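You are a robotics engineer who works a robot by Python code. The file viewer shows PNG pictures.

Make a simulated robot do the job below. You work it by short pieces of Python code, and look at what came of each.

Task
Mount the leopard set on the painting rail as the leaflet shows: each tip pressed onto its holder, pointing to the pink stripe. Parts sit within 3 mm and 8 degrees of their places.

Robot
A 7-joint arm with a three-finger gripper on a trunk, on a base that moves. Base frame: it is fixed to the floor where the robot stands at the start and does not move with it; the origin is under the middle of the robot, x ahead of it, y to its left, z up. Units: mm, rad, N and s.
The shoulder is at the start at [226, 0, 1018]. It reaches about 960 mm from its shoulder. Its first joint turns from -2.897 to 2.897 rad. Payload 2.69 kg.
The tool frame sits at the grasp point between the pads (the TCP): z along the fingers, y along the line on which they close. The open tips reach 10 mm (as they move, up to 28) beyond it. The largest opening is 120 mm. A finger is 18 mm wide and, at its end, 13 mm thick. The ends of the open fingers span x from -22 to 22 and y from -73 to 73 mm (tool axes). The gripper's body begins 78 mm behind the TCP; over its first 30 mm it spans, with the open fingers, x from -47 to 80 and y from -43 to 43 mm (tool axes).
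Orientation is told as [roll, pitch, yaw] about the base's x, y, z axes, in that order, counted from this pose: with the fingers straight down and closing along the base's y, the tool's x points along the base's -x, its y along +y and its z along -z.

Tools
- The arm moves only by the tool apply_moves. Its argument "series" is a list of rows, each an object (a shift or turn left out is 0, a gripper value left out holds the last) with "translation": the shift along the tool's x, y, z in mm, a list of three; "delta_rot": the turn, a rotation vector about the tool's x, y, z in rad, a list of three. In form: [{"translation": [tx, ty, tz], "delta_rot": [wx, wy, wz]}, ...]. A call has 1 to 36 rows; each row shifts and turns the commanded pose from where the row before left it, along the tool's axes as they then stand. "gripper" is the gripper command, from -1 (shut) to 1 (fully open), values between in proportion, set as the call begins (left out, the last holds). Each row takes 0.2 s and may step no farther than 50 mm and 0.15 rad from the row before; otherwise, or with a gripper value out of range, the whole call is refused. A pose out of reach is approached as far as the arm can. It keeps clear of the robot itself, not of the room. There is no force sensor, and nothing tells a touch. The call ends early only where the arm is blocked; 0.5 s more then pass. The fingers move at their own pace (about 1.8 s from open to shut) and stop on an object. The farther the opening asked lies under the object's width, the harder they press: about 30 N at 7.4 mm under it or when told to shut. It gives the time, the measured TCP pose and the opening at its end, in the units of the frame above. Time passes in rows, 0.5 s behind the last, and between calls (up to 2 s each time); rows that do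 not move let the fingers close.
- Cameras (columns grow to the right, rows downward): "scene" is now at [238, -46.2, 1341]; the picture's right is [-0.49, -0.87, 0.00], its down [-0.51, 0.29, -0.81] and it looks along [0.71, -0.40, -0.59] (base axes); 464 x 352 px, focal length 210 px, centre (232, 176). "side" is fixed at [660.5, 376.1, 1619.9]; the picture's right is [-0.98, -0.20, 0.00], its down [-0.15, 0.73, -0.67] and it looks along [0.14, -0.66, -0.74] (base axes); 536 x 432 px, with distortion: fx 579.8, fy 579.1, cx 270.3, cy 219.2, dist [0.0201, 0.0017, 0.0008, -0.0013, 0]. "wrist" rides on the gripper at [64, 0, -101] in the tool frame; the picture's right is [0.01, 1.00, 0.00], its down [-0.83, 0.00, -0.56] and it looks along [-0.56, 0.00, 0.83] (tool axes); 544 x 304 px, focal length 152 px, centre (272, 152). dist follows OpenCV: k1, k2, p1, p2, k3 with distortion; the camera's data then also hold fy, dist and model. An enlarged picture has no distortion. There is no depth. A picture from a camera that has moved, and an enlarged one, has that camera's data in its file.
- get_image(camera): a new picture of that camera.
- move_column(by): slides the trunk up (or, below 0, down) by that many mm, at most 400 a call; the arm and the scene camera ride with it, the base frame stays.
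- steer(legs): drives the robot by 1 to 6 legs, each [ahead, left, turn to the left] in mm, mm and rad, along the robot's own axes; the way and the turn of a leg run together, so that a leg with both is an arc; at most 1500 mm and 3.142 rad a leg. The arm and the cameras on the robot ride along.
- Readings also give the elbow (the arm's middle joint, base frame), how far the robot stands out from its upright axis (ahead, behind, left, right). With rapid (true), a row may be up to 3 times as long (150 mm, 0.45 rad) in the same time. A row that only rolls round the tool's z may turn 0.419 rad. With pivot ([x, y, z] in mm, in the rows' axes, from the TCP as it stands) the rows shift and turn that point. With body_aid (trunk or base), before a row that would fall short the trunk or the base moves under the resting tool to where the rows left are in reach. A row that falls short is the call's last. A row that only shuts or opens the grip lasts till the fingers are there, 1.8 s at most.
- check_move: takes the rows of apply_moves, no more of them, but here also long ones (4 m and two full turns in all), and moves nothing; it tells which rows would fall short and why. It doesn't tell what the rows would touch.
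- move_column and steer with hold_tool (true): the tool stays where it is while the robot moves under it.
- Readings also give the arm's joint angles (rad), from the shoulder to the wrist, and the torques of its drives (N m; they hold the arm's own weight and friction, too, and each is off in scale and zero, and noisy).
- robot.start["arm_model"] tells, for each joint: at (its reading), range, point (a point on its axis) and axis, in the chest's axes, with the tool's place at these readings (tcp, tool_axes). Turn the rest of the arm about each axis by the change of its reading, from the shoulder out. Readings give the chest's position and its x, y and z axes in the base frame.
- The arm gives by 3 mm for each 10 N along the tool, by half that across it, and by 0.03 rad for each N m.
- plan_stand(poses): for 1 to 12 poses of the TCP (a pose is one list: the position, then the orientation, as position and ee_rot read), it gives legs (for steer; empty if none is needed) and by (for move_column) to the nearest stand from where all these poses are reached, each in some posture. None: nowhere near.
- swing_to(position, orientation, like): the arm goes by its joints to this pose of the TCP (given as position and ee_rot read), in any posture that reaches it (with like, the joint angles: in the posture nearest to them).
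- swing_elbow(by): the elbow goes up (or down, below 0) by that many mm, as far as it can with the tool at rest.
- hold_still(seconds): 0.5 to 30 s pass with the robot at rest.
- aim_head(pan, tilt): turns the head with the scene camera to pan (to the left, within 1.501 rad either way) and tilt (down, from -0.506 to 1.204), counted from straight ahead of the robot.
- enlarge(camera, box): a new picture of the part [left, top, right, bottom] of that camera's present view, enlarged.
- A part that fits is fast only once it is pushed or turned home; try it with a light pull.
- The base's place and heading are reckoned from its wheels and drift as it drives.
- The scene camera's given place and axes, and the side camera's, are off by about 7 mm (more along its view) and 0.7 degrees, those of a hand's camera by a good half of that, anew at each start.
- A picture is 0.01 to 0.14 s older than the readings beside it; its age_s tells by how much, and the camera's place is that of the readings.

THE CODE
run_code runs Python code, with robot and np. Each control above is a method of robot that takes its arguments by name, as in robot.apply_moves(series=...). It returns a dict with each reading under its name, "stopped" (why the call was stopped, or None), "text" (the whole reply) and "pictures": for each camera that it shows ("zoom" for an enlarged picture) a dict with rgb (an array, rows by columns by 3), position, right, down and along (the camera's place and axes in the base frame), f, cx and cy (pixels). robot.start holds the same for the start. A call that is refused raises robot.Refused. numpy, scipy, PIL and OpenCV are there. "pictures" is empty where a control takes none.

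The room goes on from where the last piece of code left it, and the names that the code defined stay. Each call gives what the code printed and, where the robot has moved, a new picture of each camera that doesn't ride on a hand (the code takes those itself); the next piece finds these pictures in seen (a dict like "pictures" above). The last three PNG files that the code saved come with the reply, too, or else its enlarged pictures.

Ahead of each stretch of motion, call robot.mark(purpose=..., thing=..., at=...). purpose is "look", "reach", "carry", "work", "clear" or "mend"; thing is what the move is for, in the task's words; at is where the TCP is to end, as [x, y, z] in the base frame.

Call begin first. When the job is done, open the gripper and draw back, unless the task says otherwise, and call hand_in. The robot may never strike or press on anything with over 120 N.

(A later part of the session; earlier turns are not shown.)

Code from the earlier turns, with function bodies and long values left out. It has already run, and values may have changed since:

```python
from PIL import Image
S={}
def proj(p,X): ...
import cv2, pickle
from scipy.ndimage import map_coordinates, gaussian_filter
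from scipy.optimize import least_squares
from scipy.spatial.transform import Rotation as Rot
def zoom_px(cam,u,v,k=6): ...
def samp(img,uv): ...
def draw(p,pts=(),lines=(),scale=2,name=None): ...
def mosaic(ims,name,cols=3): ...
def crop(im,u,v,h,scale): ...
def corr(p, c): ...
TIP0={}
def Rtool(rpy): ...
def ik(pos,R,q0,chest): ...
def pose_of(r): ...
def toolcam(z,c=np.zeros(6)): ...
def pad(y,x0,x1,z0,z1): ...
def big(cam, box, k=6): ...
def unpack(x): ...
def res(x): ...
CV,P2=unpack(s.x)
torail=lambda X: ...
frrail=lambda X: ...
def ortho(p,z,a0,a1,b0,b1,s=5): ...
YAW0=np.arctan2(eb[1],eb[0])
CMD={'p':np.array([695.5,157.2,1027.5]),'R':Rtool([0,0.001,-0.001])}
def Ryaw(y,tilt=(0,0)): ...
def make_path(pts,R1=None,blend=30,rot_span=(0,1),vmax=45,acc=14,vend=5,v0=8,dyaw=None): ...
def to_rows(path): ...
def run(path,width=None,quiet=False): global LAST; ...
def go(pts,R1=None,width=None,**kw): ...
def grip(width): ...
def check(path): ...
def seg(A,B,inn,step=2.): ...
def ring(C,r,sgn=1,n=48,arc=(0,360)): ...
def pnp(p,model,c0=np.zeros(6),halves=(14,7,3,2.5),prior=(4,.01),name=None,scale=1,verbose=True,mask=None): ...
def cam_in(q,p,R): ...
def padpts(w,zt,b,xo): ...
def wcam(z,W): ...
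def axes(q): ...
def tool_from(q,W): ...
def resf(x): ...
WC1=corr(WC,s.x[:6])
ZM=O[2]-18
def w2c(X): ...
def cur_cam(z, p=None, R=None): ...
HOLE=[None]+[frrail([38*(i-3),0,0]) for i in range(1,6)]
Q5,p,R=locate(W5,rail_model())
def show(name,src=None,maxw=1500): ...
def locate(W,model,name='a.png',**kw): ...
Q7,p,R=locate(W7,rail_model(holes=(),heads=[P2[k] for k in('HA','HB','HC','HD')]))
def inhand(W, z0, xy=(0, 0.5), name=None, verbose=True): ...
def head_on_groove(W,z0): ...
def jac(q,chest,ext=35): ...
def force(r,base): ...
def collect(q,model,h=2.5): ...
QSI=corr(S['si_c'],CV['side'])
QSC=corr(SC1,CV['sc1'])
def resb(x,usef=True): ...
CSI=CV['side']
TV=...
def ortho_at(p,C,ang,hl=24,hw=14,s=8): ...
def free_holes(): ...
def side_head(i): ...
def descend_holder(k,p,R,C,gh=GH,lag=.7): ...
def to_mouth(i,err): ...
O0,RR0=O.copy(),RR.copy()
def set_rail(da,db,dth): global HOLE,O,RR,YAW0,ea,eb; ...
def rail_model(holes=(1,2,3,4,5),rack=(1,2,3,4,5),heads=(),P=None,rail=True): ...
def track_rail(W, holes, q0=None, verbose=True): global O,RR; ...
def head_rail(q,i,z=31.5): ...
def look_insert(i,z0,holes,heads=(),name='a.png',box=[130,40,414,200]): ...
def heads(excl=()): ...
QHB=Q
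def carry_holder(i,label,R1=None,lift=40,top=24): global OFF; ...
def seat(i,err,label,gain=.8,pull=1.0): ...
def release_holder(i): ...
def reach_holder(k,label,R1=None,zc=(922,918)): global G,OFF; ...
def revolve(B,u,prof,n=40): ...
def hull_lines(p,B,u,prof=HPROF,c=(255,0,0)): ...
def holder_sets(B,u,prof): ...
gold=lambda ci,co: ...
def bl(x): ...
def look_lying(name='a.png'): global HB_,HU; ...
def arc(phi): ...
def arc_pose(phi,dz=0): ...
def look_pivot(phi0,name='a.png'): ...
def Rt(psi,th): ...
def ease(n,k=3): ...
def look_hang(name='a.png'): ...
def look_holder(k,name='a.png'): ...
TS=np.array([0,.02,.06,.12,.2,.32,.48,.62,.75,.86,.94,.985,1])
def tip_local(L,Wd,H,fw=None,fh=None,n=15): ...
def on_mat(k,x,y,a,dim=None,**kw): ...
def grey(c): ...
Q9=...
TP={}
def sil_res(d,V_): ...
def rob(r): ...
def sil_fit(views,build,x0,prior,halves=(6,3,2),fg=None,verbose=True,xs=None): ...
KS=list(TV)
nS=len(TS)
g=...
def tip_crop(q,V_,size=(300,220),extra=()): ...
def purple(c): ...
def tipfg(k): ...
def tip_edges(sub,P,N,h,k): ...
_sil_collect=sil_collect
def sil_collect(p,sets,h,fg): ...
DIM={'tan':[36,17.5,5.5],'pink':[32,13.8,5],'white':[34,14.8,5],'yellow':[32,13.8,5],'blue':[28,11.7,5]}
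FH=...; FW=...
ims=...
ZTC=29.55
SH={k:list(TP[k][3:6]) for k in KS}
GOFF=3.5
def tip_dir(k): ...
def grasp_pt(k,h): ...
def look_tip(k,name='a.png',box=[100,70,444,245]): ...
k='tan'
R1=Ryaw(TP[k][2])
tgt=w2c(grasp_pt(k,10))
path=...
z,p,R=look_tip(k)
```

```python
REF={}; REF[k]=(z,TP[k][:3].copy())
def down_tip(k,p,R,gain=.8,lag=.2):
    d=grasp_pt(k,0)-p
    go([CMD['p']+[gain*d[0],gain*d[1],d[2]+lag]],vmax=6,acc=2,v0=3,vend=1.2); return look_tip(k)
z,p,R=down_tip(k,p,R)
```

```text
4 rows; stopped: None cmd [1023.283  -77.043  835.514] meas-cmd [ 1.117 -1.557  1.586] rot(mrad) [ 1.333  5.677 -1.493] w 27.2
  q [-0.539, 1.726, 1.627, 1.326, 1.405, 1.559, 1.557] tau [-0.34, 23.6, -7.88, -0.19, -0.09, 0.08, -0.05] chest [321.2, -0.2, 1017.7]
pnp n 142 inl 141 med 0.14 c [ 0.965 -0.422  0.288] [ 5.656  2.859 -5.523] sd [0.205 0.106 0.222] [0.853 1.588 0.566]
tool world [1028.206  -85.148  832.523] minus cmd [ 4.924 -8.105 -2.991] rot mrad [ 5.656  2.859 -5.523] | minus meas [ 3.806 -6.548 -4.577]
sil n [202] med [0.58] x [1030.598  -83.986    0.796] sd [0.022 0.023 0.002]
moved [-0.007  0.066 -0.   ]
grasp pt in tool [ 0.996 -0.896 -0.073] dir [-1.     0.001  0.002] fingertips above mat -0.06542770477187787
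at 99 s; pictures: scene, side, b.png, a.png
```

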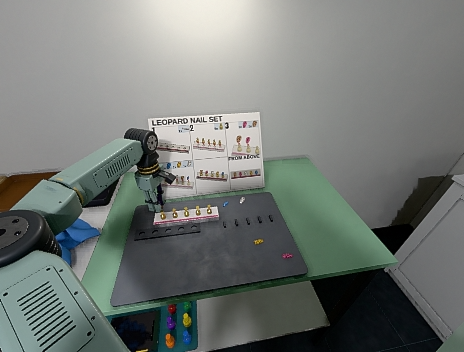

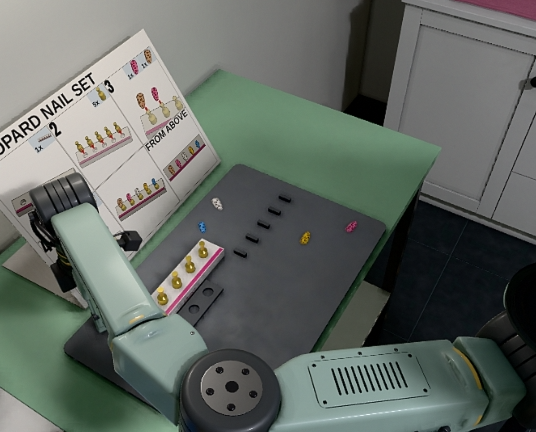

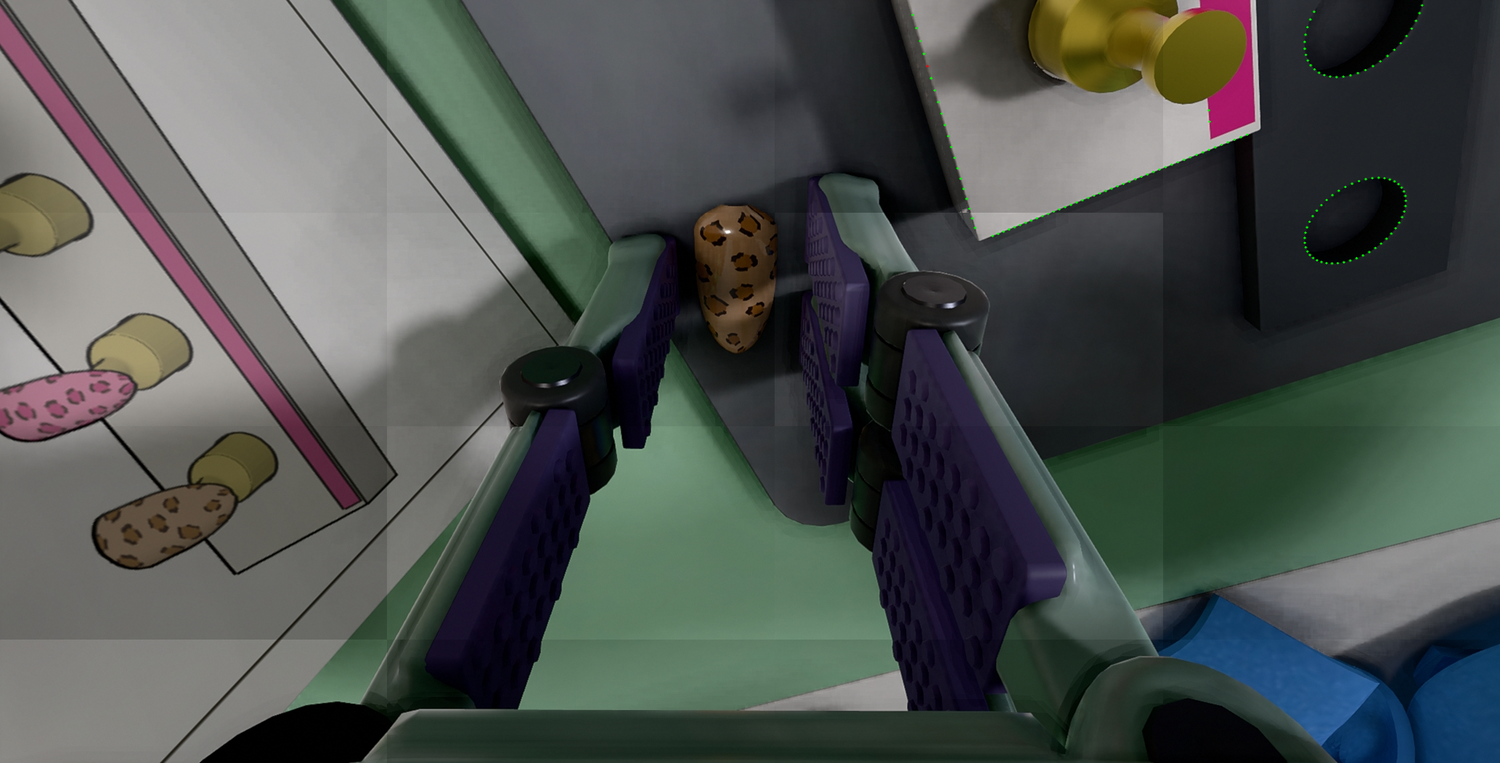

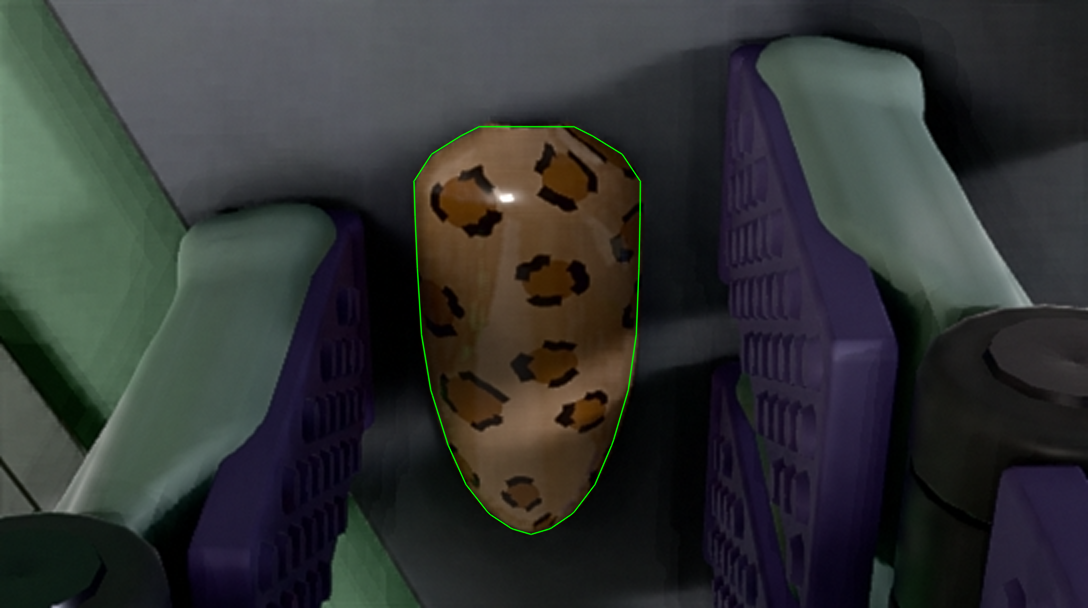

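```python
def tip_surface(k,nt=70,nth=31):
    t=np.linspace(.04,.96,nt); th=np.radians(np.linspace(30,150,nth)); L,Wd,H=SH[k]
    fw,fh=np.interp(t,TS,FW),np.interp(t,TS,FH)
    return np.stack([np.repeat(((t-.5)*L)[:,None],nth,1),fw[:,None]*Wd/2*np.cos(th),fh[:,None]*H*np.sin(th)],-1).reshape(-1,3)
def feat(rgb,s):
    g_=np.log(rgb.astype(float).max(-1)+12); return (gaussian_filter(g_,s)-gaussian_filter(g_,7+s))[...,None]
def set_ref(k,z,p,R):
    Rk=Rot.from_rotvec([0,0,TP[k][2]]).as_matrix(); X=np.r_[TP[k][:2],ZM]
    REF[k]=dict(z=wcam(z,WC1),t=R.T@(X-p),R=R.T@Rk); print('tip centre in tool',REF[k]['t'])
def tip_pose(k,x): return REF[k]['t']+x[:3],Rot.from_rotvec(x[3:6]).as_matrix()@REF[k]['R']
def track_tip(k,x0=np.zeros(6),name='a.png',prior=(2,2,.7,.08,.05,.1),ctr=np.zeros(6)):
    z=wcam(zoom_px('wrist',270,132),WC1); S_=tip_surface(k); ref=REF[k]; x=np.array(x0,float); prior=np.array(prior)
    uv0=proj(ref['z'],S_@ref['R'].T+ref['t']); pm=cv2.dilate(purple(gaussian_filter(z['rgb'].astype(float),(1,1,0))).astype(np.uint8),np.ones((7,7)))
    V0=tip_local(*SH[k])
    for s_ in(4,2.5,1.2):
        f0=samp(feat(ref['z']['rgb'],s_),uv0)[:,0]; F=feat(z['rgb'],s_); t,Rk=tip_pose(k,x); uv=proj(z,S_@Rk.T+t)
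        ok=samp(pm[...,None].astype(float),uv)[:,0]<.1; sg=np.std(f0[ok])
        d=sil_collect(z,[V0@Rk.T+t],4,k) if s_<3 else None
        def g(x):
            t,Rk=tip_pose(k,x); f1=samp(F,proj(z,S_[ok]@Rk.T+t))[:,0]
            e=(f1/max(np.std(f1),1e-6)-f0[ok]/sg)
            return np.concatenate([.5*rob(e/.5),(x-ctr)/prior]+([d['w']*rob(sil_res(d,V0@Rk.T+t)/.8)] if d else []))
        s=least_squares(g,x,x_scale=prior,diff_step=None,method='trf'); x=s.x
    t,Rk=tip_pose(k,x); cc=np.corrcoef(samp(F,proj(z,S_[ok]@Rk.T+t))[:,0],f0[ok])[0,1]
    print('in hand: shift',x[:3],'turn deg',np.degrees(x[3:]),'centre',t,'corr',round(cc,2),'sil',len(d['a']) if d else 0)
    uv=proj(z,V0@Rk.T+t); h=cv2.convexHull(uv.astype(np.float32),returnPoints=False)[:,0]
    if name: draw(z,lines=[(uv[np.r_[h,h[0]]],(0,255,0))],name=name)
    return x,z
set_ref(k,z,p,R)
r=run([(CMD['p']+[0,0,.4],CMD['R'])]*3,width=14.6)
xa,za=track_tip(k,[0,.9,0,0,0,0],name='b.png')
if abs(xa[2])<1.2 and r['gripper_width']>15:
    robot.mark(purpose='carry',thing='tan tip to the first holder',at=[float(v) for v in w2c(HOLE[1]+[0,0,31.2+ZTC])])
    r=go([CMD['p']+[0,0,4.5]],vmax=3,acc=1,vend=2,v0=1.2); xb,zb=track_tip(k,xa)
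```

```text
tip centre in tool [-2.444 -1.07  29.484]
3 rows; stopped: None cmd [1023.283  -77.043  835.914] meas-cmd [ 1.217 -1.757  1.086] rot(mrad) [-0.061  4.242 -1.49 ] w 14.0
  q [-0.539, 1.726, 1.627, 1.326, 1.405, 1.557, 1.557] tau [-0.16, 25.66, -8.62, -0.6, -0.04, 0.06, -0.01] chest [321.3, -0.2, 1017.6]
in hand: shift [-0.097  1.116 -0.279] turn deg [ 0.149  0.015 -0.39 ] centre [-2.54   0.045 29.205] corr 0.86 sil 91
at 100 s; pictures: scene, side, b.png
```

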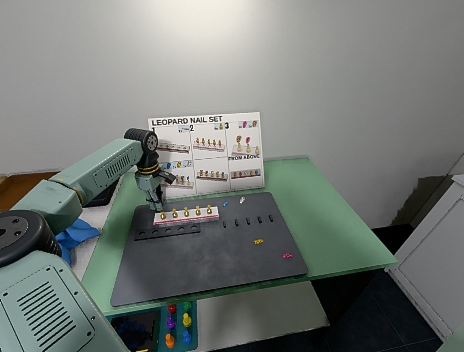

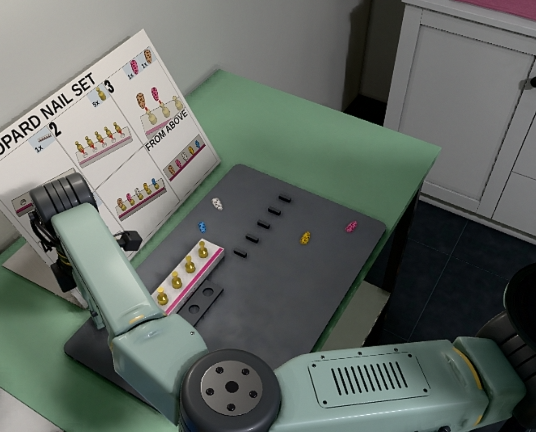

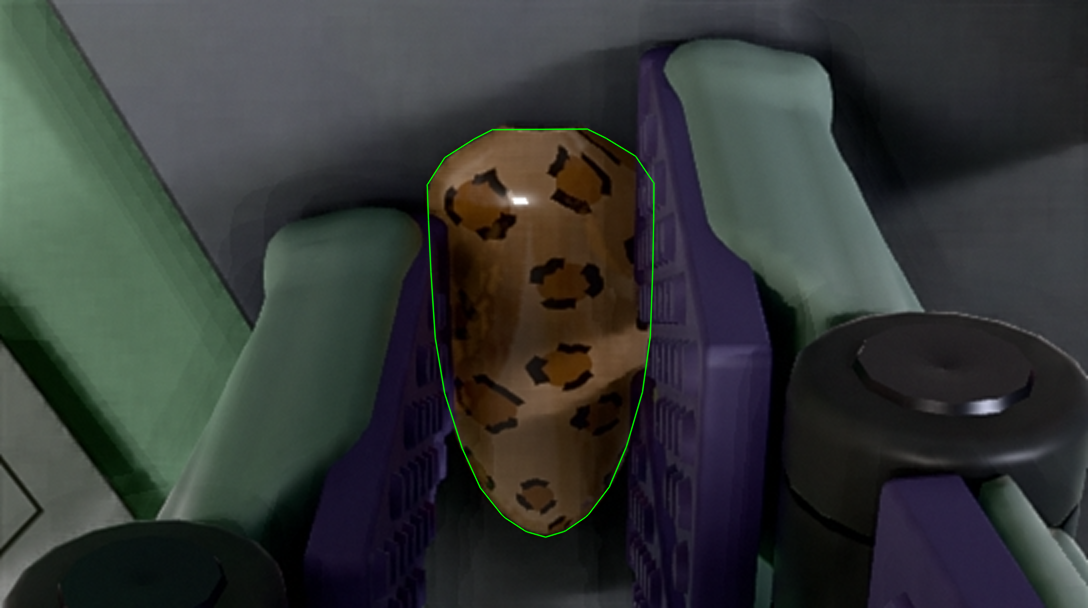

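```python
def gap_of(z):
    # gap at the pads' lips, from the outer edges of the two fingertips
    out=[]
    for X,sg in(([4,-20,26],1),([17,20,26],-1)):
        v=proj(z,np.array(X,float))[1]; row=gaussian_filter(z['rgb'].astype(float),(1.5,.7,0))[int(v)]
        out.append(row)
    return out
def finger_shift(z,z0):
    # sideways shift of thumb and finger against a reference picture (px)
    res=[]
    for (u0,u1,v0,v1) in((130,215,98,170),(325,420,15,110)):
        a=cv2.Sobel(cv2.GaussianBlur(z0['rgb'][v0:v1,u0:u1].astype(np.float32),(0,0),1),-1,1,0); b=cv2.Sobel(cv2.GaussianBlur(z['rgb'][v0-8:v1+8,u0-60:u1+60].astype(np.float32),(0,0),1),-1,1,0)
        m=cv2.matchTemplate(b,a,cv2.TM_CCOEFF_NORMED); j,i=np.unravel_index(m.argmax(),m.shape); di=(m[j,i+1]-m[j,i-1])/(2*(2*m[j,i]-m[j,i-1]-m[j,i+1])) if 0<i<m.shape[1]-1 else 0
        res.append((i+di-60,j-8,m.max()))
    return res
ZG=za
def gap(z):
    (a,da,ca),(b,db,cb)=finger_shift(z,ZG); w=14.55-a/6.6+b/6.95; print('gap',round(w,2),'dv',da,db,'match',round(ca,2),round(cb,2)); return w
r=run([(CMD['p'],CMD['R'])]*3,width=11.4)
xa,za=track_tip(k,xa); gap(za)
```

```text
3 rows; stopped: None cmd [1023.283  -77.043  835.914] meas-cmd [ 0.717 -2.057  1.086] rot(mrad) [ 1.373  2.848 -1.487] w 12.0
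  q [-0.539, 1.728, 1.625, 1.326, 1.405, 1.559, 1.557] tau [-0.23, 24.4, -8.06, -0.56, -0.05, 0.11, -0.01] chest [321.2, -0.2, 1017.7]
in hand: shift [-0.15   1.072  0.47 ] turn deg [ 0.221 -0.192 -0.565] centre [-2.594  0.001 29.954] corr 0.85 sil 76
gap 12.07 dv 2 1 match 0.86 0.93
at 101 s; pictures: scene, side, a.png
```

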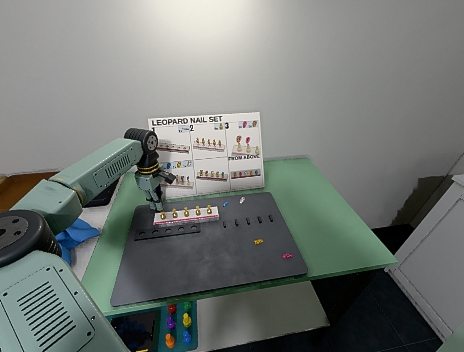

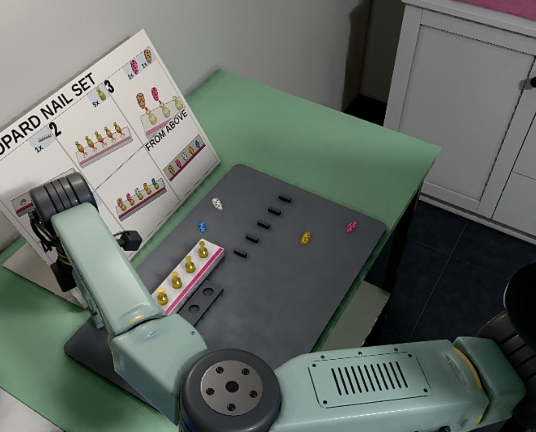

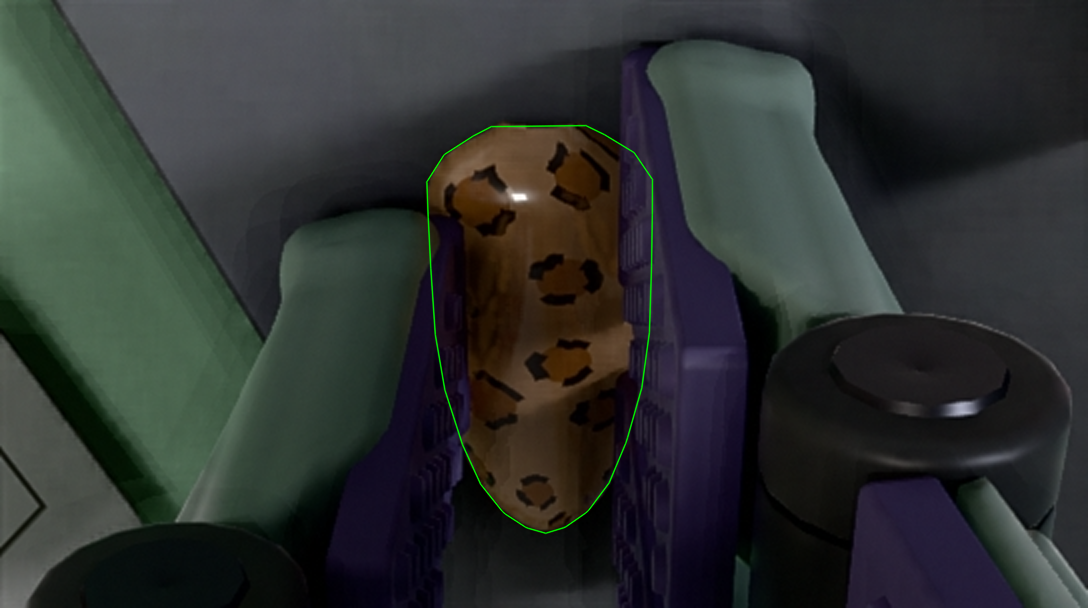

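```python
W=big('wrist',[100,70,444,245]); Q,p,R=locate(W,rail_model(holes=(),heads=()),name=None); t,Rk=tip_pose(k,xa); print('tip above mat',(p+R@t)[2]-ZM,'tool',p[2]-ZM)
robot.mark(purpose='carry',thing='tan tip to the first holder',at=[float(v) for v in w2c(HOLE[1]+[0,0,31.2+ZTC])])
r=go([CMD['p']+[0,0,3.5]],vmax=2,acc=.7,vend=1.2,v0=.8); xb,zb=track_tip(k,xa,prior=(2,2,3,.08,.05,.1)); gap(zb)
W=big('wrist',[100,70,444,245]); Q,p,R=locate(W,rail_model(holes=(),heads=()),name=None); t,Rk=tip_pose(k,xb); print('tip above mat',(p+R@t)[2]-ZM,'tool',p[2]-ZM)
```

```text
pnp n 142 inl 141 med 0.14 c [ 0.918 -0.661  0.427] [ 5.299  1.329 -5.799] sd [0.204 0.108 0.217] [0.844 1.57  0.559]
tool world [1028.327  -85.437  833.118] minus cmd [ 5.045 -8.394 -2.796] rot mrad [ 5.299  1.329 -5.799] | minus meas [ 4.327 -6.337 -3.882]
tip above mat 0.1330783617306679 tool 30.078928940575224
3 rows; stopped: None cmd [1023.283  -77.043  839.414] meas-cmd [-0.183 -1.657  0.386] rot(mrad) [ 1.373  2.848 -1.487] w 11.5
  q [-0.543, 1.731, 1.623, 1.33, 1.401, 1.56, 1.555] tau [-0.19, 25.18, -8.63, -0.46, -0.08, 0.16, -0.01] chest [321.2, -0.2, 1017.6]
in hand: shift [-0.273 -0.126  2.852] turn deg [-0.012  0.064 -0.442] centre [-2.717 -1.196 32.336] corr 0.88 sil 78
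gap 11.48 dv 1 1 match 0.89 0.9
pnp n 143 inl 142 med 0.13 c [-0.118  0.003 -0.483] [ 5.27   1.167 -5.658] sd [0.211 0.109 0.221] [0.89  1.599 0.546]
tool world [1027.301  -84.77   835.714] minus cmd [ 4.019 -7.726 -3.7  ] rot mrad [ 5.27   1.167 -5.658] | minus meas [ 4.201 -6.07  -4.086]
tip above mat 0.3419226545354377 tool 32.67498678069819
at 101 s; pictures: scene, side, a.png
```

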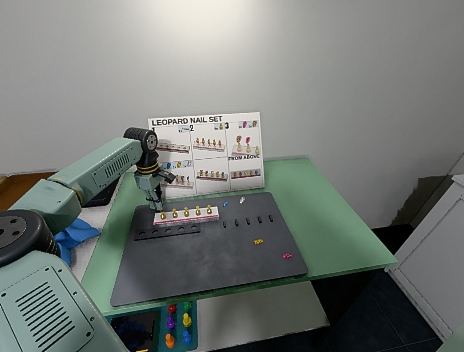

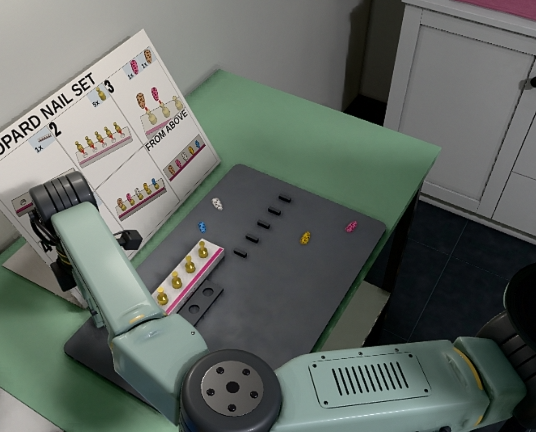

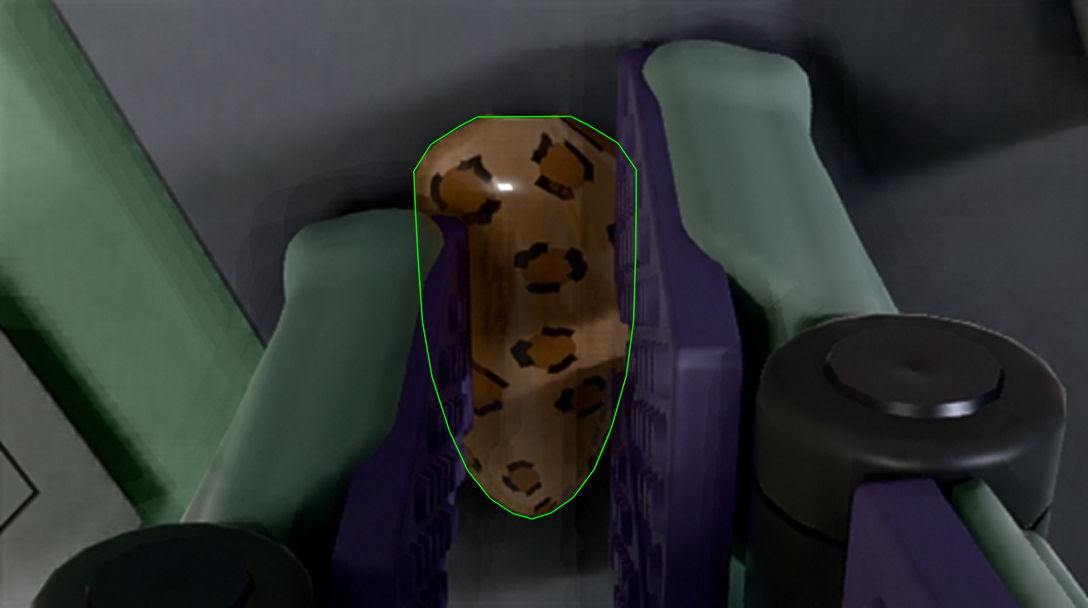

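```python
def boost(im,g=2.2): return np.clip(255*(im/255.*g)**.85,0,255).astype(np.uint8)
ims=[boost(crop(draw(z_,scale=10),u_,112,220,10)) for z_,u_ in((ZG,217),(za,225),(zb,227))]
ims+=[boost(crop(draw(z_,scale=10),u_,35,220,10)) for z_,u_ in((ZG,330),(za,322),(zb,320))]
mosaic(ims,'a.png',3)
zs=corr(zoom_px('scene',158,204),CV['sc1']); Image.fromarray(boost(crop(draw(zs,scale=7),232,176,450,7),1.6)).save('b.png')
```

```text
at 101 s; pictures: a.png, b.png
```

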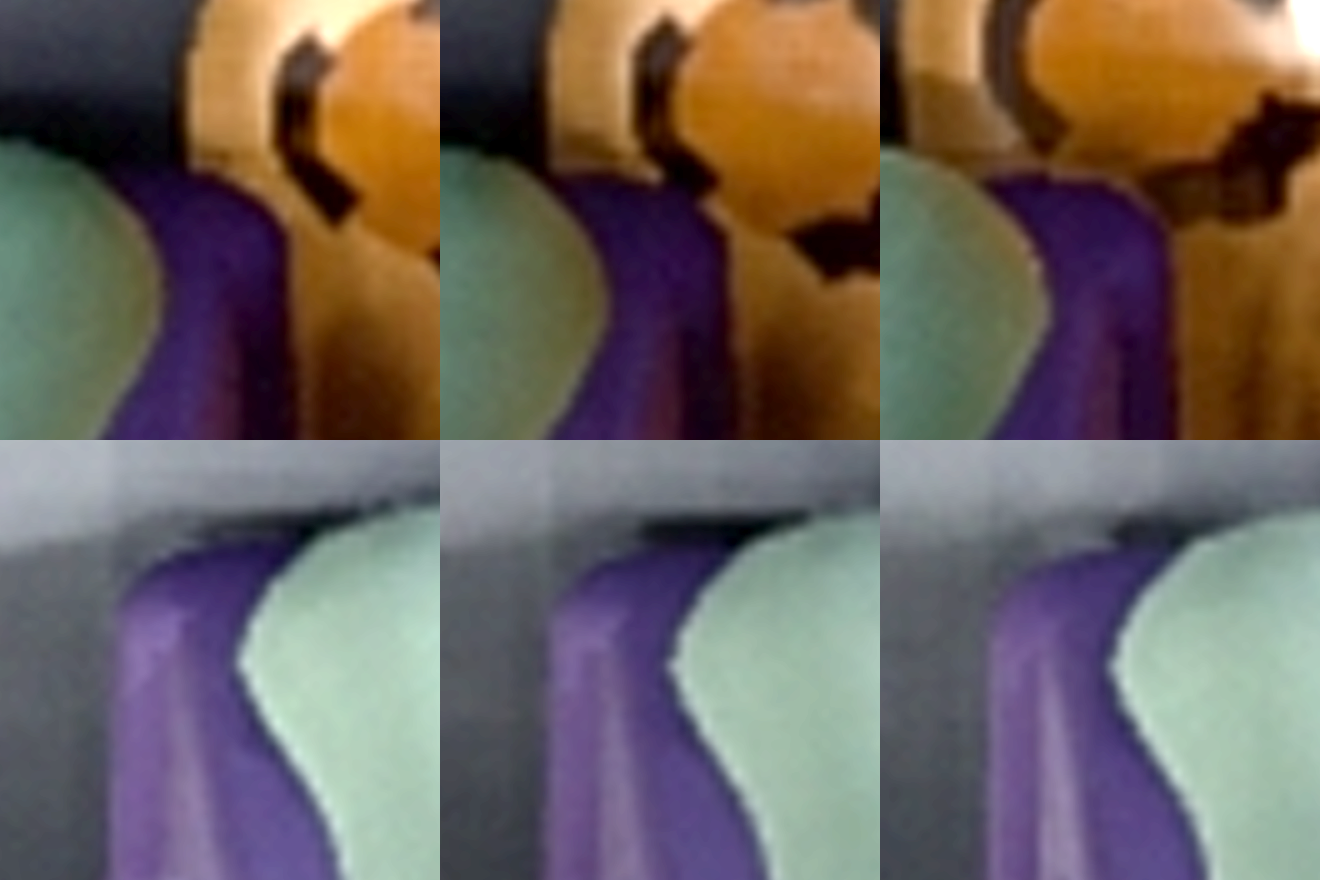

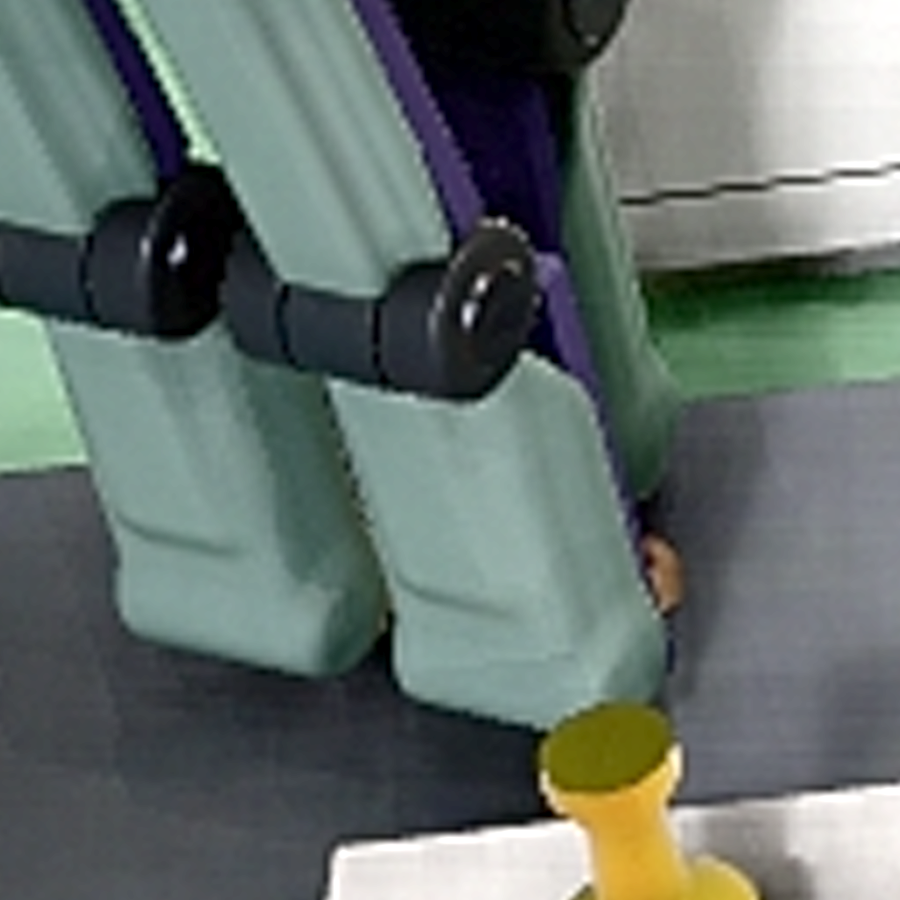

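```python
zA=corr(zoom_px('side',372,232),CSI); zB=corr(zoom_px('side',345,300),CSI); zC=corr(zoom_px('scene',295,272),CV['sc1'])
draw(zA,name='a.png'); draw(zB,name='b.png'); draw(zC,scale=3,name='c.png')
```

```text
at 101 s; pictures: a.png, b.png, c.png
```

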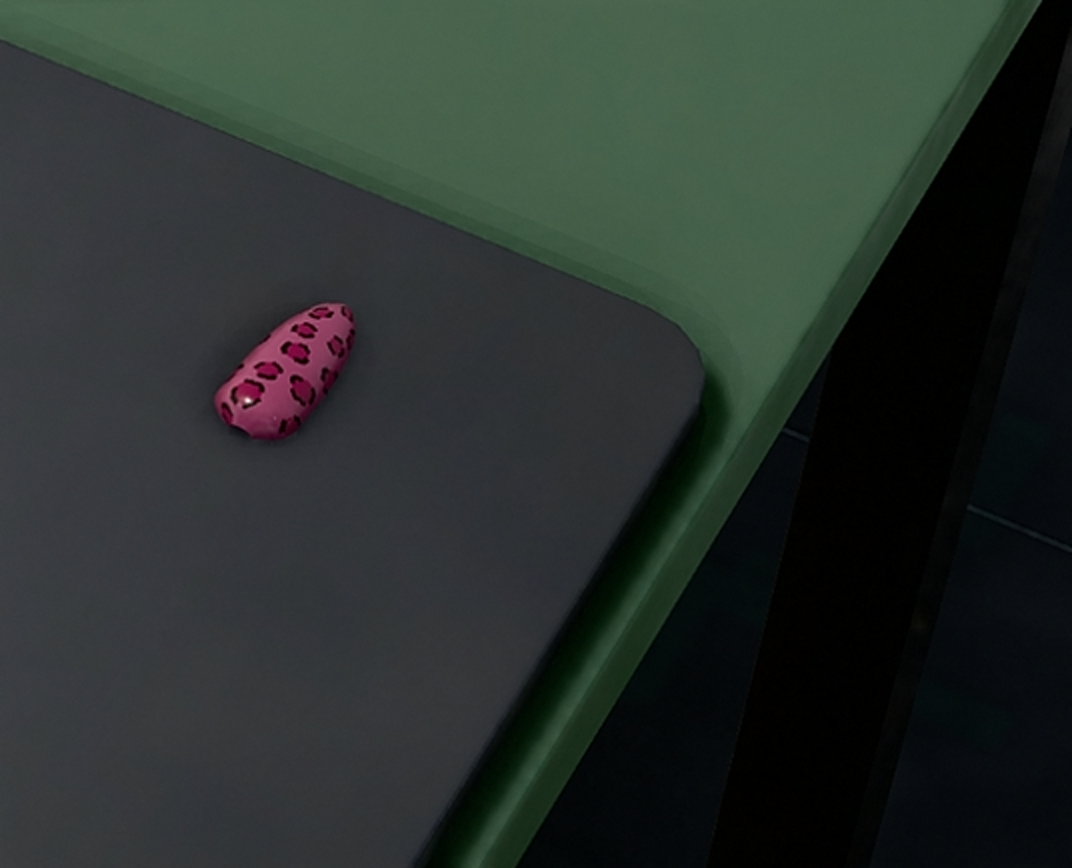

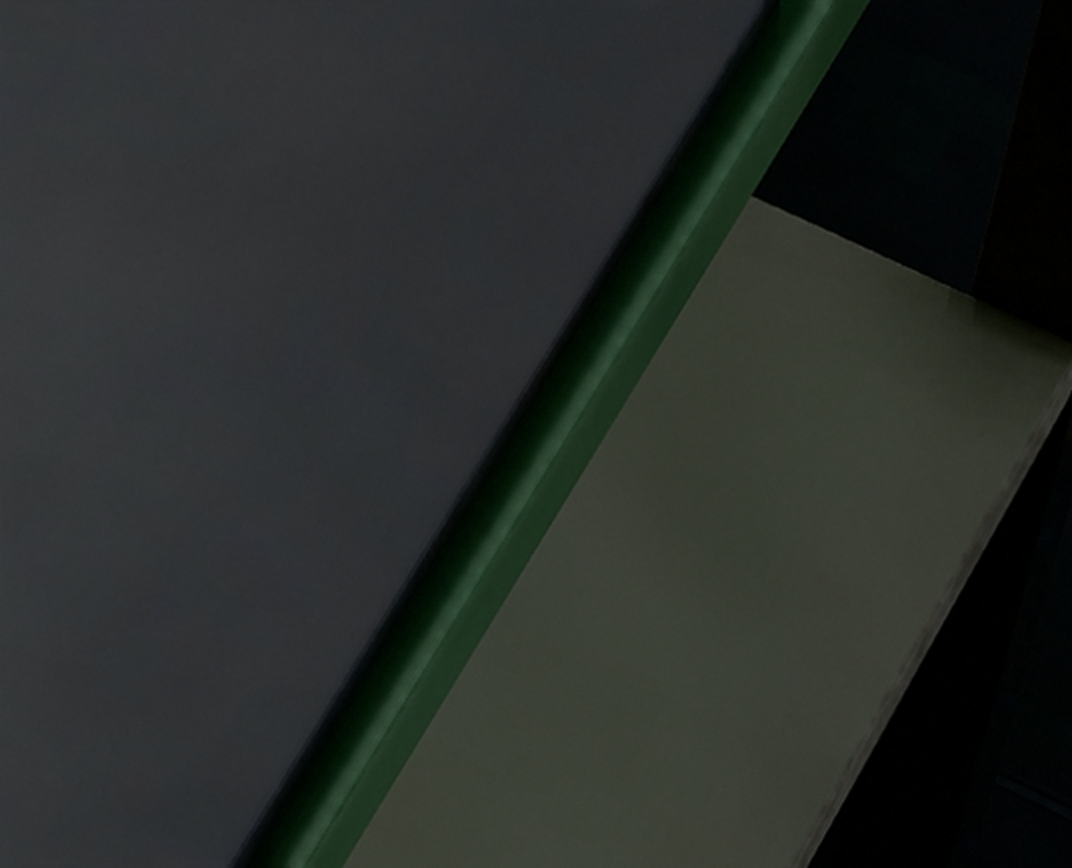

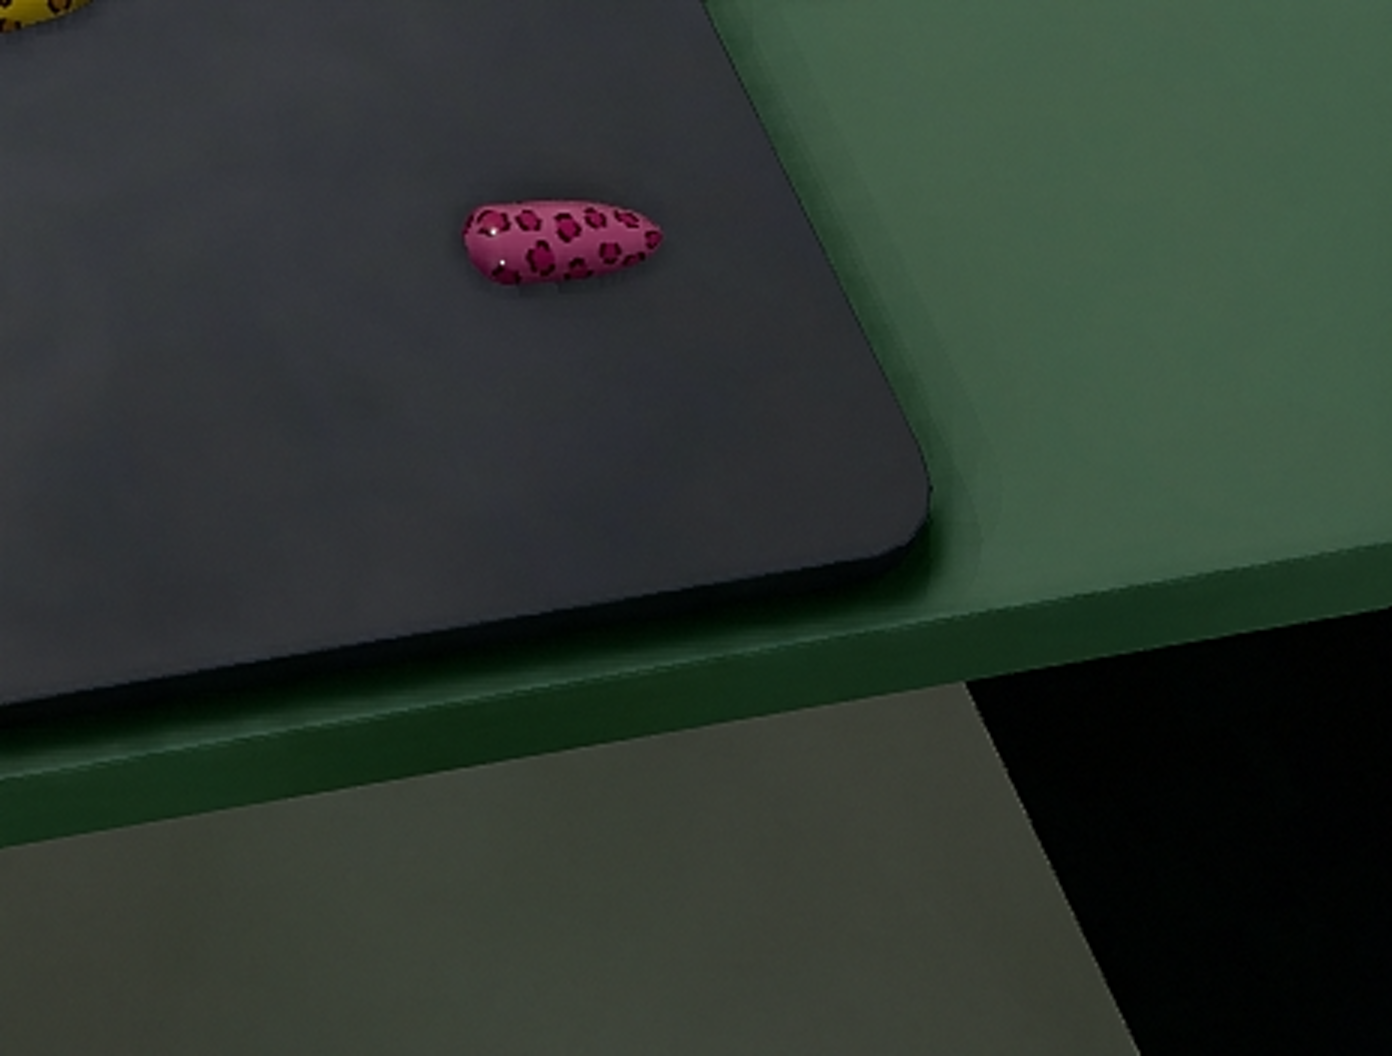

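```python
def prof_scan(q,a0,b0,da,db,z=-18,half=22,wid=6):
    s=np.arange(-half,half,.1); out=0
    for o in np.linspace(-wid,wid,13):
        X=O0+np.stack([a0+da*s-db*o,b0+db*s+da*o,0*s+z],1)@RR0.T; out=out+samp(q['rgb'].astype(float),proj(q,X))
    out/=13; d=np.linalg.norm(np.gradient(out,axis=0),axis=1)*10
    X0=O0+RR0@[a0,b0,z]; v=(X0-q['position'])@RR0; slope=(v[0]*da+v[1]*db)/-v[2]
    pk=[(round((a0*da+b0*db)+s[i],2),round(d[i]),tuple(out[i+6].round().astype(int).tolist())) for i in range(1,len(s)-7) if d[i]>4 and d[i]>=d[i-1] and d[i]>d[i+1]]
    print('slope',round(slope,3),pk)
print('front'); 
for q,a in((corr(S['sc_front'],CV['sc0']),0),(corr(S['sc_front'],CV['sc0']),-60),(QSC,250),(corr(S['si_d'],CSI),140),(Q7,110),(Q7,170)): prof_scan(q,a,-250,0,1)
print('left')
for q,b in((QSI,0),(QSI,50),(QSC,0),(Q5,0),(Q5,50)): prof_scan(q,-170,b,1,0)
print('right')
for q,b in((QSC,-150),(QSC,40),(corr(S['si_b'],CSI),-150),(QHB,-60),(zA,-190)): prof_scan(q,318,b,1,0)
print('back')
for q,a in((QSC,0),(QSC,200),(Q5,-20),(Q9,120)): prof_scan(q,a,98,0,1)
for k_ in KS: print(k_,(np.r_[TP[k_][:2],ZM]-O0)@RR0,np.degrees(TP[k_][2]-YAW0+np.pi/2))
```

```text
58, 61)), (np.float64(-229.1), 6, (54, 56, 60))]
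left
slope 0.296 [(np.float64(-191.1), 13, (85, 110, 89)), (np.float64(-189.4), 36, (58, 82, 62)), (np.float64(-189.1), 36, (52, 76, 56)), (np.float64(-187.3), 6, (31, 51, 36)), (np.float64(-186.5), 112, (2, 14, 6)), (np.float64(-185.8), 17, (4, 15, 11)), (np.float64(-184.4), 122, (77, 80, 82)), (np.float64(-183.2), 9, (82, 84, 86))]
slope 0.296 [(np.float64(-191.4), 11, (86, 112, 91)), (np.float64(-190.9), 10, (83, 108, 87)), (np.float64(-189.4), 36, (57, 80, 62)), (np.float64(-189.2), 36, (53, 77, 58)), (np.float64(-187.4), 10, (34, 52, 38)), (np.float64(-186.7), 126, (1, 10, 3)), (np.float64(-185.8), 16, (4, 12, 8)), (np.float64(-185.4), 5, (20, 27, 25)), (np.float64(-184.6), 151, (78, 81, 83)), (np.float64(-183.3), 6, (81, 83, 86))]
slope -0.422 [(np.float64(-190.6), 14, (73, 100, 78)), (np.float64(-188.9), 10, (68, 94, 73)), (np.float64(-187.5), 7, (64, 90, 69)), (np.float64(-186.8), 7, (62, 88, 68)), (np.float64(-185.6), 7, (60, 84, 65)), (np.float64(-184.8), 7, (56, 73, 62)), (np.float64(-184.0), 76, (47, 54, 53)), (np.float64(-183.4), 35, (53, 56, 58))]
slope -0.556 [(np.float64(-188.5), 34, (80, 109, 86)), (np.float64(-187.5), 5, (78, 107, 85)), (np.float64(-186.7), 4, (74, 103, 81)), (np.float64(-186.1), 33, (67, 95, 74)), (np.float64(-185.6), 25, (65, 93, 72)), (np.float64(-185.0), 4, (66, 93, 72)), (np.float64(-184.4), 16, (51, 61, 58)), (np.float64(-184.0), 125, (64, 67, 71)), (np.float64(-183.6), 65, (64, 68, 71)), (np.float64(-174.8), 4, (68, 72, 75))]
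slope -0.556 [(np.float64(-189.4), 21, (87, 118, 95)), (np.float64(-188.5), 7, (86, 116, 92)), (np.float64(-187.2), 7, (81, 111, 88)), (np.float64(-186.6), 20, (76, 106, 84)), (np.float64(-186.0), 17, (74, 104, 82)), (np.float64(-184.2), 139, (70, 73, 77)), (np.float64(-183.8), 63, (71, 73, 77)), (np.float64(-183.0), 4, (71, 74, 78)), (np.float64(-157.9), 5, (88, 90, 95)), (np.float64(-153.3), 4, (92, 94, 99))]
right
slope 0.477 [(np.float64(303.9), 5, (38, 41, 45)), (np.float64(304.9), 4, (40, 43, 47)), (np.float64(306.3), 4, (43, 45, 50)), (np.float64(324.6), 36, (38, 53, 44)), (np.float64(325.3), 63, (47, 70, 53)), (np.float64(325.9), 10, (45, 70, 51)), (np.float64(326.9), 7, (47, 72, 53)), (np.float64(328.0), 6, (50, 74, 55)), (np.float64(329.6), 15, (55, 80, 60)), (np.float64(330.7), 13, (61, 86, 66)), (np.float64(337.4), 5, (66, 93, 72))]
slope 0.477 [(np.float64(323.5), 5, (51, 57, 56)), (np.float64(324.2), 45, (42, 54, 47)), (np.float64(325.1), 65, (62, 83, 67)), (np.float64(326.2), 8, (58, 85, 64)), (np.float64(327.2), 6, (62, 89, 67)), (np.float64(327.6), 7, (63, 90, 68)), (np.float64(330.4), 17, (72, 100, 78)), (np.float64(332.5), 4, (75, 104, 81))]
slope 0.895 [(np.float64(296.8), 4, (40, 43, 47)), (np.float64(303.4), 4, (43, 46, 50)), (np.float64(303.6), 4, (43, 46, 51)), (np.float64(305.8), 4, (48, 50, 54)), (np.float64(324.3), 41, (49, 63, 54)), (np.float64(324.9), 96, (62, 84, 66)), (np.float64(325.6), 19, (58, 83, 63)), (np.float64(328.3), 23, (67, 93, 72)), (np.float64(333.0), 15, (73, 101, 78))]
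slope 0.209 [(np.float64(323.9), 5, (60, 63, 68)), (np.float64(324.9), 88, (49, 70, 55)), (np.float64(325.3), 120, (47, 72, 54)), (np.float64(326.1), 16, (54, 77, 61)), (np.float64(326.5), 18, (40, 58, 46)), (np.float64(326.9), 79, (34, 48, 40)), (np.float64(327.4), 37, (25, 35, 29)), (np.float64(327.8), 45, (20, 29, 24)), (np.float64(328.4), 16, (17, 22, 20)), (np.float64(328.9), 20, (14, 18, 16)), (np.float64(329.7), 21, (9, 10, 9)), (np.float64(330.3), 24, (8, 8, 7)), (np.float64(330.8), 13, (10, 9, 8)), (np.float64(331.4), 5, (12, 11, 9)), (np.float64(331.8), 8, (11, 10, 7)), (np.float64(332.3), 11, (10, 10, 7)), (np.float64(332.9), 7, (10, 9, 6)), (np.float64(333.5), 8, (9, 7, 5)), (np.float64(334.9), 9, (6, 5, 3)), (np.float64(335.5), 14, (3, 2, 3)), (np.float64(336.5), 74, (15, 8, 29))]
slope 0.895 [(np.float64(296.4), 32, (86, 42, 61)), (np.float64(296.9), 37, (80, 42, 57)), (np.float64(297.5), 12, (77, 45, 58)), (np.float64(297.8), 15, (74, 44, 57)), (np.float64(298.2), 16, (74, 47, 59)), (np.float64(298.5), 9, (72, 48, 58)), (np.float64(299.0), 10, (68, 49, 58)), (np.float64(299.7), 20, (56, 47, 54)), (np.float64(300.0), 20, (53, 48, 54)), (np.float64(300.7), 17, (47, 48, 53)), (np.float64(324.3), 20, (47, 59, 52)), (np.float64(325.0), 57, (55, 78, 60)), (np.float64(325.7), 12, (53, 77, 57)), (np.float64(328.1), 23, (62, 87, 67)), (np.float64(332.6), 17, (70, 96, 74))]
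back
slope 1.109 [(np.float64(92.5), 18, (77, 90, 82)), (np.float64(93.5), 36, (89, 110, 94)), (np.float64(94.5), 6, (86, 113, 92)), (np.float64(98.2), 4, (88, 115, 94)), (np.float64(102.7), 9, (85, 111, 91)), (np.float64(105.3), 23, (65, 90, 69)), (np.float64(105.9), 23, (56, 81, 60)), (np.float64(106.8), 27, (45, 69, 48)), (np.float64(108.7), 23, (30, 47, 33)), (np.float64(110.1), 50, (61, 68, 63)), (np.float64(111.6), 9, (63, 65, 64)), (np.float64(113.5), 127, (146, 146, 145)), (np.float64(114.9), 7, (149, 149, 148)), (np.float64(115.2), 7, (149, 148, 147)), (np.float64(116.4), 4, (151, 150, 149))]
slope 1.109 [(np.float64(76.5), 21, (65, 67, 70)), (np.float64(77.9), 5, (66, 68, 72)), (np.float64(78.2), 4, (67, 68, 72)), (np.float64(92.5), 14, (58, 69, 63)), (np.float64(93.6), 35, (71, 91, 75)), (np.float64(109.8), 10, (60, 85, 64)), (np.float64(111.7), 37, (29, 53, 33)), (np.float64(114.4), 11, (12, 32, 14)), (np.float64(115.8), 16, (5, 18, 4)), (np.float64(117.4), 6, (9, 15, 4)), (np.float64(118.4), 7, (10, 15, 6))]
slope 0.979 [(np.float64(76.7), 11, (84, 95, 95)), (np.float64(77.3), 7, (82, 94, 94)), (np.float64(79.1), 7, (80, 91, 94)), (np.float64(80.2), 5, (78, 88, 93)), (np.float64(81.5), 7, (75, 85, 92)), (np.float64(83.2), 9, (71, 81, 91)), (np.float64(84.6), 8, (68, 76, 88)), (np.float64(86.2), 10, (63, 70, 85)), (np.float64(87.9), 9, (60, 65, 82)), (np.float64(89.4), 11, (54, 58, 78)), (np.float64(90.9), 9, (50, 52, 74)), (np.float64(92.7), 11, (44, 44, 70)), (np.float64(94.2), 12, (39, 37, 64)), (np.float64(95.2), 4, (36, 33, 62)), (np.float64(95.8), 14, (33, 29, 58)), (np.float64(97.5), 13, (28, 22, 53)), (np.float64(98.7), 4, (26, 20, 51)), (np.float64(99.6), 7, (24, 18, 48)), (np.float64(100.1), 4, (23, 17, 46)), (np.float64(101.0), 6, (21, 15, 44)), (np.float64(101.7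), 4, (20, 14, 41)), (np.float64(102.0), 4, (20, 14, 41)), (np.float64(102.8), 4, (18, 12, 39)), (np.float64(104.9), 4, (14, 10, 34))]
slope 1.074 [(np.float64(91.1), 7, (79, 81, 85)), (np.float64(92.6), 25, (72, 87, 77)), (np.float64(93.5), 34, (76, 104, 82)), (np.float64(94.6), 8, (80, 109, 86)), (np.float64(95.3), 11, (83, 113, 89)), (np.float64(95.9), 13, (84, 114, 90)), (np.float64(96.3), 4, (86, 116, 92)), (np.float64(96.6), 12, (86, 116, 93)), (np.float64(97.6), 6, (85, 115, 91)), (np.float64(99.0), 11, (88, 119, 94)), (np.float64(100.0), 4, (87, 117, 93)), (np.float64(101.4), 5, (88, 118, 94)), (np.float64(102.4), 7, (89, 119, 95)), (np.float64(103.3), 6, (91, 121, 97)), (np.float64(103.7), 5, (91, 122, 97)), (np.float64(104.7), 9, (90, 120, 96)), (np.float64(105.1), 12, (90, 120, 96)), (np.float64(106.8), 4, (89, 118, 95)), (np.float64(108.6), 42, (75, 103, 81)), (np.float64(109.4), 20, (62, 89, 67)), (np.float64(110.3), 90, (21, 46, 25)), (np.float64(111.8), 10, (8, 31, 11)), (np.float64(112.5), 10, (9, 28, 11)), (np.float64(112.9), 10, (9, 21, 9)), (np.float64(113.2), 26, (13, 21, 12)), (np.float64(113.6), 20, (17, 21, 16)), (np.float64(114.0), 15, (19, 23, 18)), (np.float64(115.3), 11, (27, 32, 25)), (np.float64(116.1), 18, (36, 39, 33)), (np.float64(116.8), 136, (106, 109, 104)), (np.float64(117.2), 221, (115, 118, 113)), (np.float64(117.7), 21, (116, 118, 114)), (np.float64(118.4), 19, (114, 117, 111))]
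tan [-102.245   72.889  -18.   ] 155.01831498537916
blue [138.334  49.315 -18.   ] 227.0549558689268
white [202.581  59.155 -18.   ] 238.69337181091572
yellow [ 215.622 -128.039  -18.   ] 9.226297579246587
pink [ 284.56  -188.986  -18.   ] -5.063035811797736
at 101 s; pictures: none, as the robot has not moved
```

```python
def prof_scan(q,a0,b0,da,db,z=-18,half=22,wid=6,th=14):
    s=np.arange(-half,half,.1); out=0
    for o in np.linspace(-wid,wid,13):
        X=O0+np.stack([a0+da*s-db*o,b0+db*s+da*o,0*s+z],1)@RR0.T; out=out+samp(q['rgb'].astype(float),proj(q,X))
    out/=13; d=gaussian_filter(np.linalg.norm(np.gradient(out,axis=0),axis=1)*10,2)
    X0=O0+RR0@[a0,b0,z]; v=(X0-q['position'])@RR0; slope=(v[0]*da+v[1]*db)/-v[2]
    pk=[(float(round((a0*da+b0*db)+s[i],2)),round(d[i]),tuple(out[i+6].round().astype(int).tolist())) for i in range(1,len(s)-7) if d[i]>th and d[i]>=d[i-1] and d[i]>d[i+1]]
    print('slope',round(slope,3),pk)
for q,a in((corr(S['sc_front'],CV['sc0']),0),(corr(S['sc_front'],CV['sc0']),-60),(corr(S['sc_front'],CV['sc0']),80),(QSC,250),(corr(S['si_d'],CSI),140),(Q7,110),(Q7,170),(zC,280)): prof_scan(q,a,-255,0,1,th=7,half=28)
im=draw(corr(S['sc_front'],CV['sc0']),scale=5)[1050:1700,900:2000]; im2=draw(QSI,scale=6)[1700:2600,0:1100]
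mosaic([boost(im,1.3),boost(im2,1.3)[:650]],'a.png',1)
```

```text
slope 0.802 [(-281.2, 22, (30, 16, 42)), (-280.1, 47, (4, 2, 9)), (-276.0, 149, (81, 107, 92)), (-260.9, 49, (115, 148, 130)), (-259.3, 46, (90, 120, 101)), (-256.5, 27, (58, 86, 68)), (-253.6, 36, (30, 45, 42)), (-252.3, 13, (36, 43, 51)), (-247.8, 66, (88, 93, 101)), (-246.0, 7, (89, 92, 100))]
slope 0.802 [(-280.2, 35, (4, 0, 12)), (-276.0, 110, (58, 83, 67)), (-260.8, 29, (62, 89, 71)), (-259.4, 43, (36, 61, 44)), (-256.8, 20, (12, 35, 18)), (-253.5, 12, (2, 10, 7)), (-247.6, 61, (47, 51, 56))]
slope 0.802 [(-280.2, 185, (16, 17, 16)), (-275.9, 147, (84, 112, 96)), (-260.8, 43, (112, 145, 126)), (-259.2, 39, (95, 123, 104)), (-256.8, 27, (68, 96, 77)), (-254.8, 9, (53, 80, 62)), (-253.3, 43, (27, 42, 40)), (-252.1, 18, (35, 41, 50)), (-250.5, 11, (42, 49, 59)), (-247.5, 68, (88, 93, 101))]
slope 0.459 [(-266.0, 98, (18, 39, 19)), (-257.6, 28, (33, 59, 40)), (-256.9, 56, (45, 70, 52)), (-256.1, 33, (33, 57, 39)), (-254.2, 28, (11, 32, 15)), (-246.5, 85, (44, 48, 52))]
slope 0.216 [(-259.7, 88, (70, 96, 78)), (-255.7, 39, (94, 124, 104)), (-255.1, 49, (97, 126, 106)), (-254.1, 33, (82, 109, 89)), (-253.1, 29, (66, 92, 73)), (-251.2, 16, (49, 74, 56)), (-249.5, 18, (36, 60, 43)), (-248.4, 55, (35, 40, 45)), (-247.0, 70, (65, 67, 73)), (-231.3, 11, (45, 45, 42)), (-229.8, 11, (55, 52, 34)), (-229.0, 11, (58, 54, 25)), (-227.8, 14, (61, 54, 11))]
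slope 0.241 [(-259.3, 169, (43, 69, 49)), (-255.1, 40, (31, 59, 36)), (-254.2, 30, (18, 44, 23)), (-252.1, 20, (9, 33, 14)), (-251.0, 25, (2, 18, 5)), (-248.2, 15, (11, 16, 14)), (-247.4, 19, (18, 21, 21)), (-246.5, 24, (11, 15, 16)), (-245.8, 15, (5, 8, 10)), (-243.1, 45, (25, 36, 33)), (-228.9, 9, (18, 18, 31))]
slope 0.241 [(-259.2, 101, (37, 62, 41)), (-254.9, 42, (48, 75, 55)), (-252.2, 39, (12, 36, 16)), (-250.9, 27, (2, 18, 4)), (-248.2, 15, (9, 14, 12)), (-246.6, 37, (26, 29, 33)), (-245.9, 32, (37, 40, 42))]
slope 0.462 [(-266.1, 89, (19, 40, 21)), (-257.6, 17, (27, 54, 35)), (-256.9, 48, (38, 64, 47)), (-256.1, 29, (28, 52, 34)), (-254.3, 24, (9, 30, 14)), (-246.3, 81, (38, 43, 46))]
at 101 s; pictures: a.png
```

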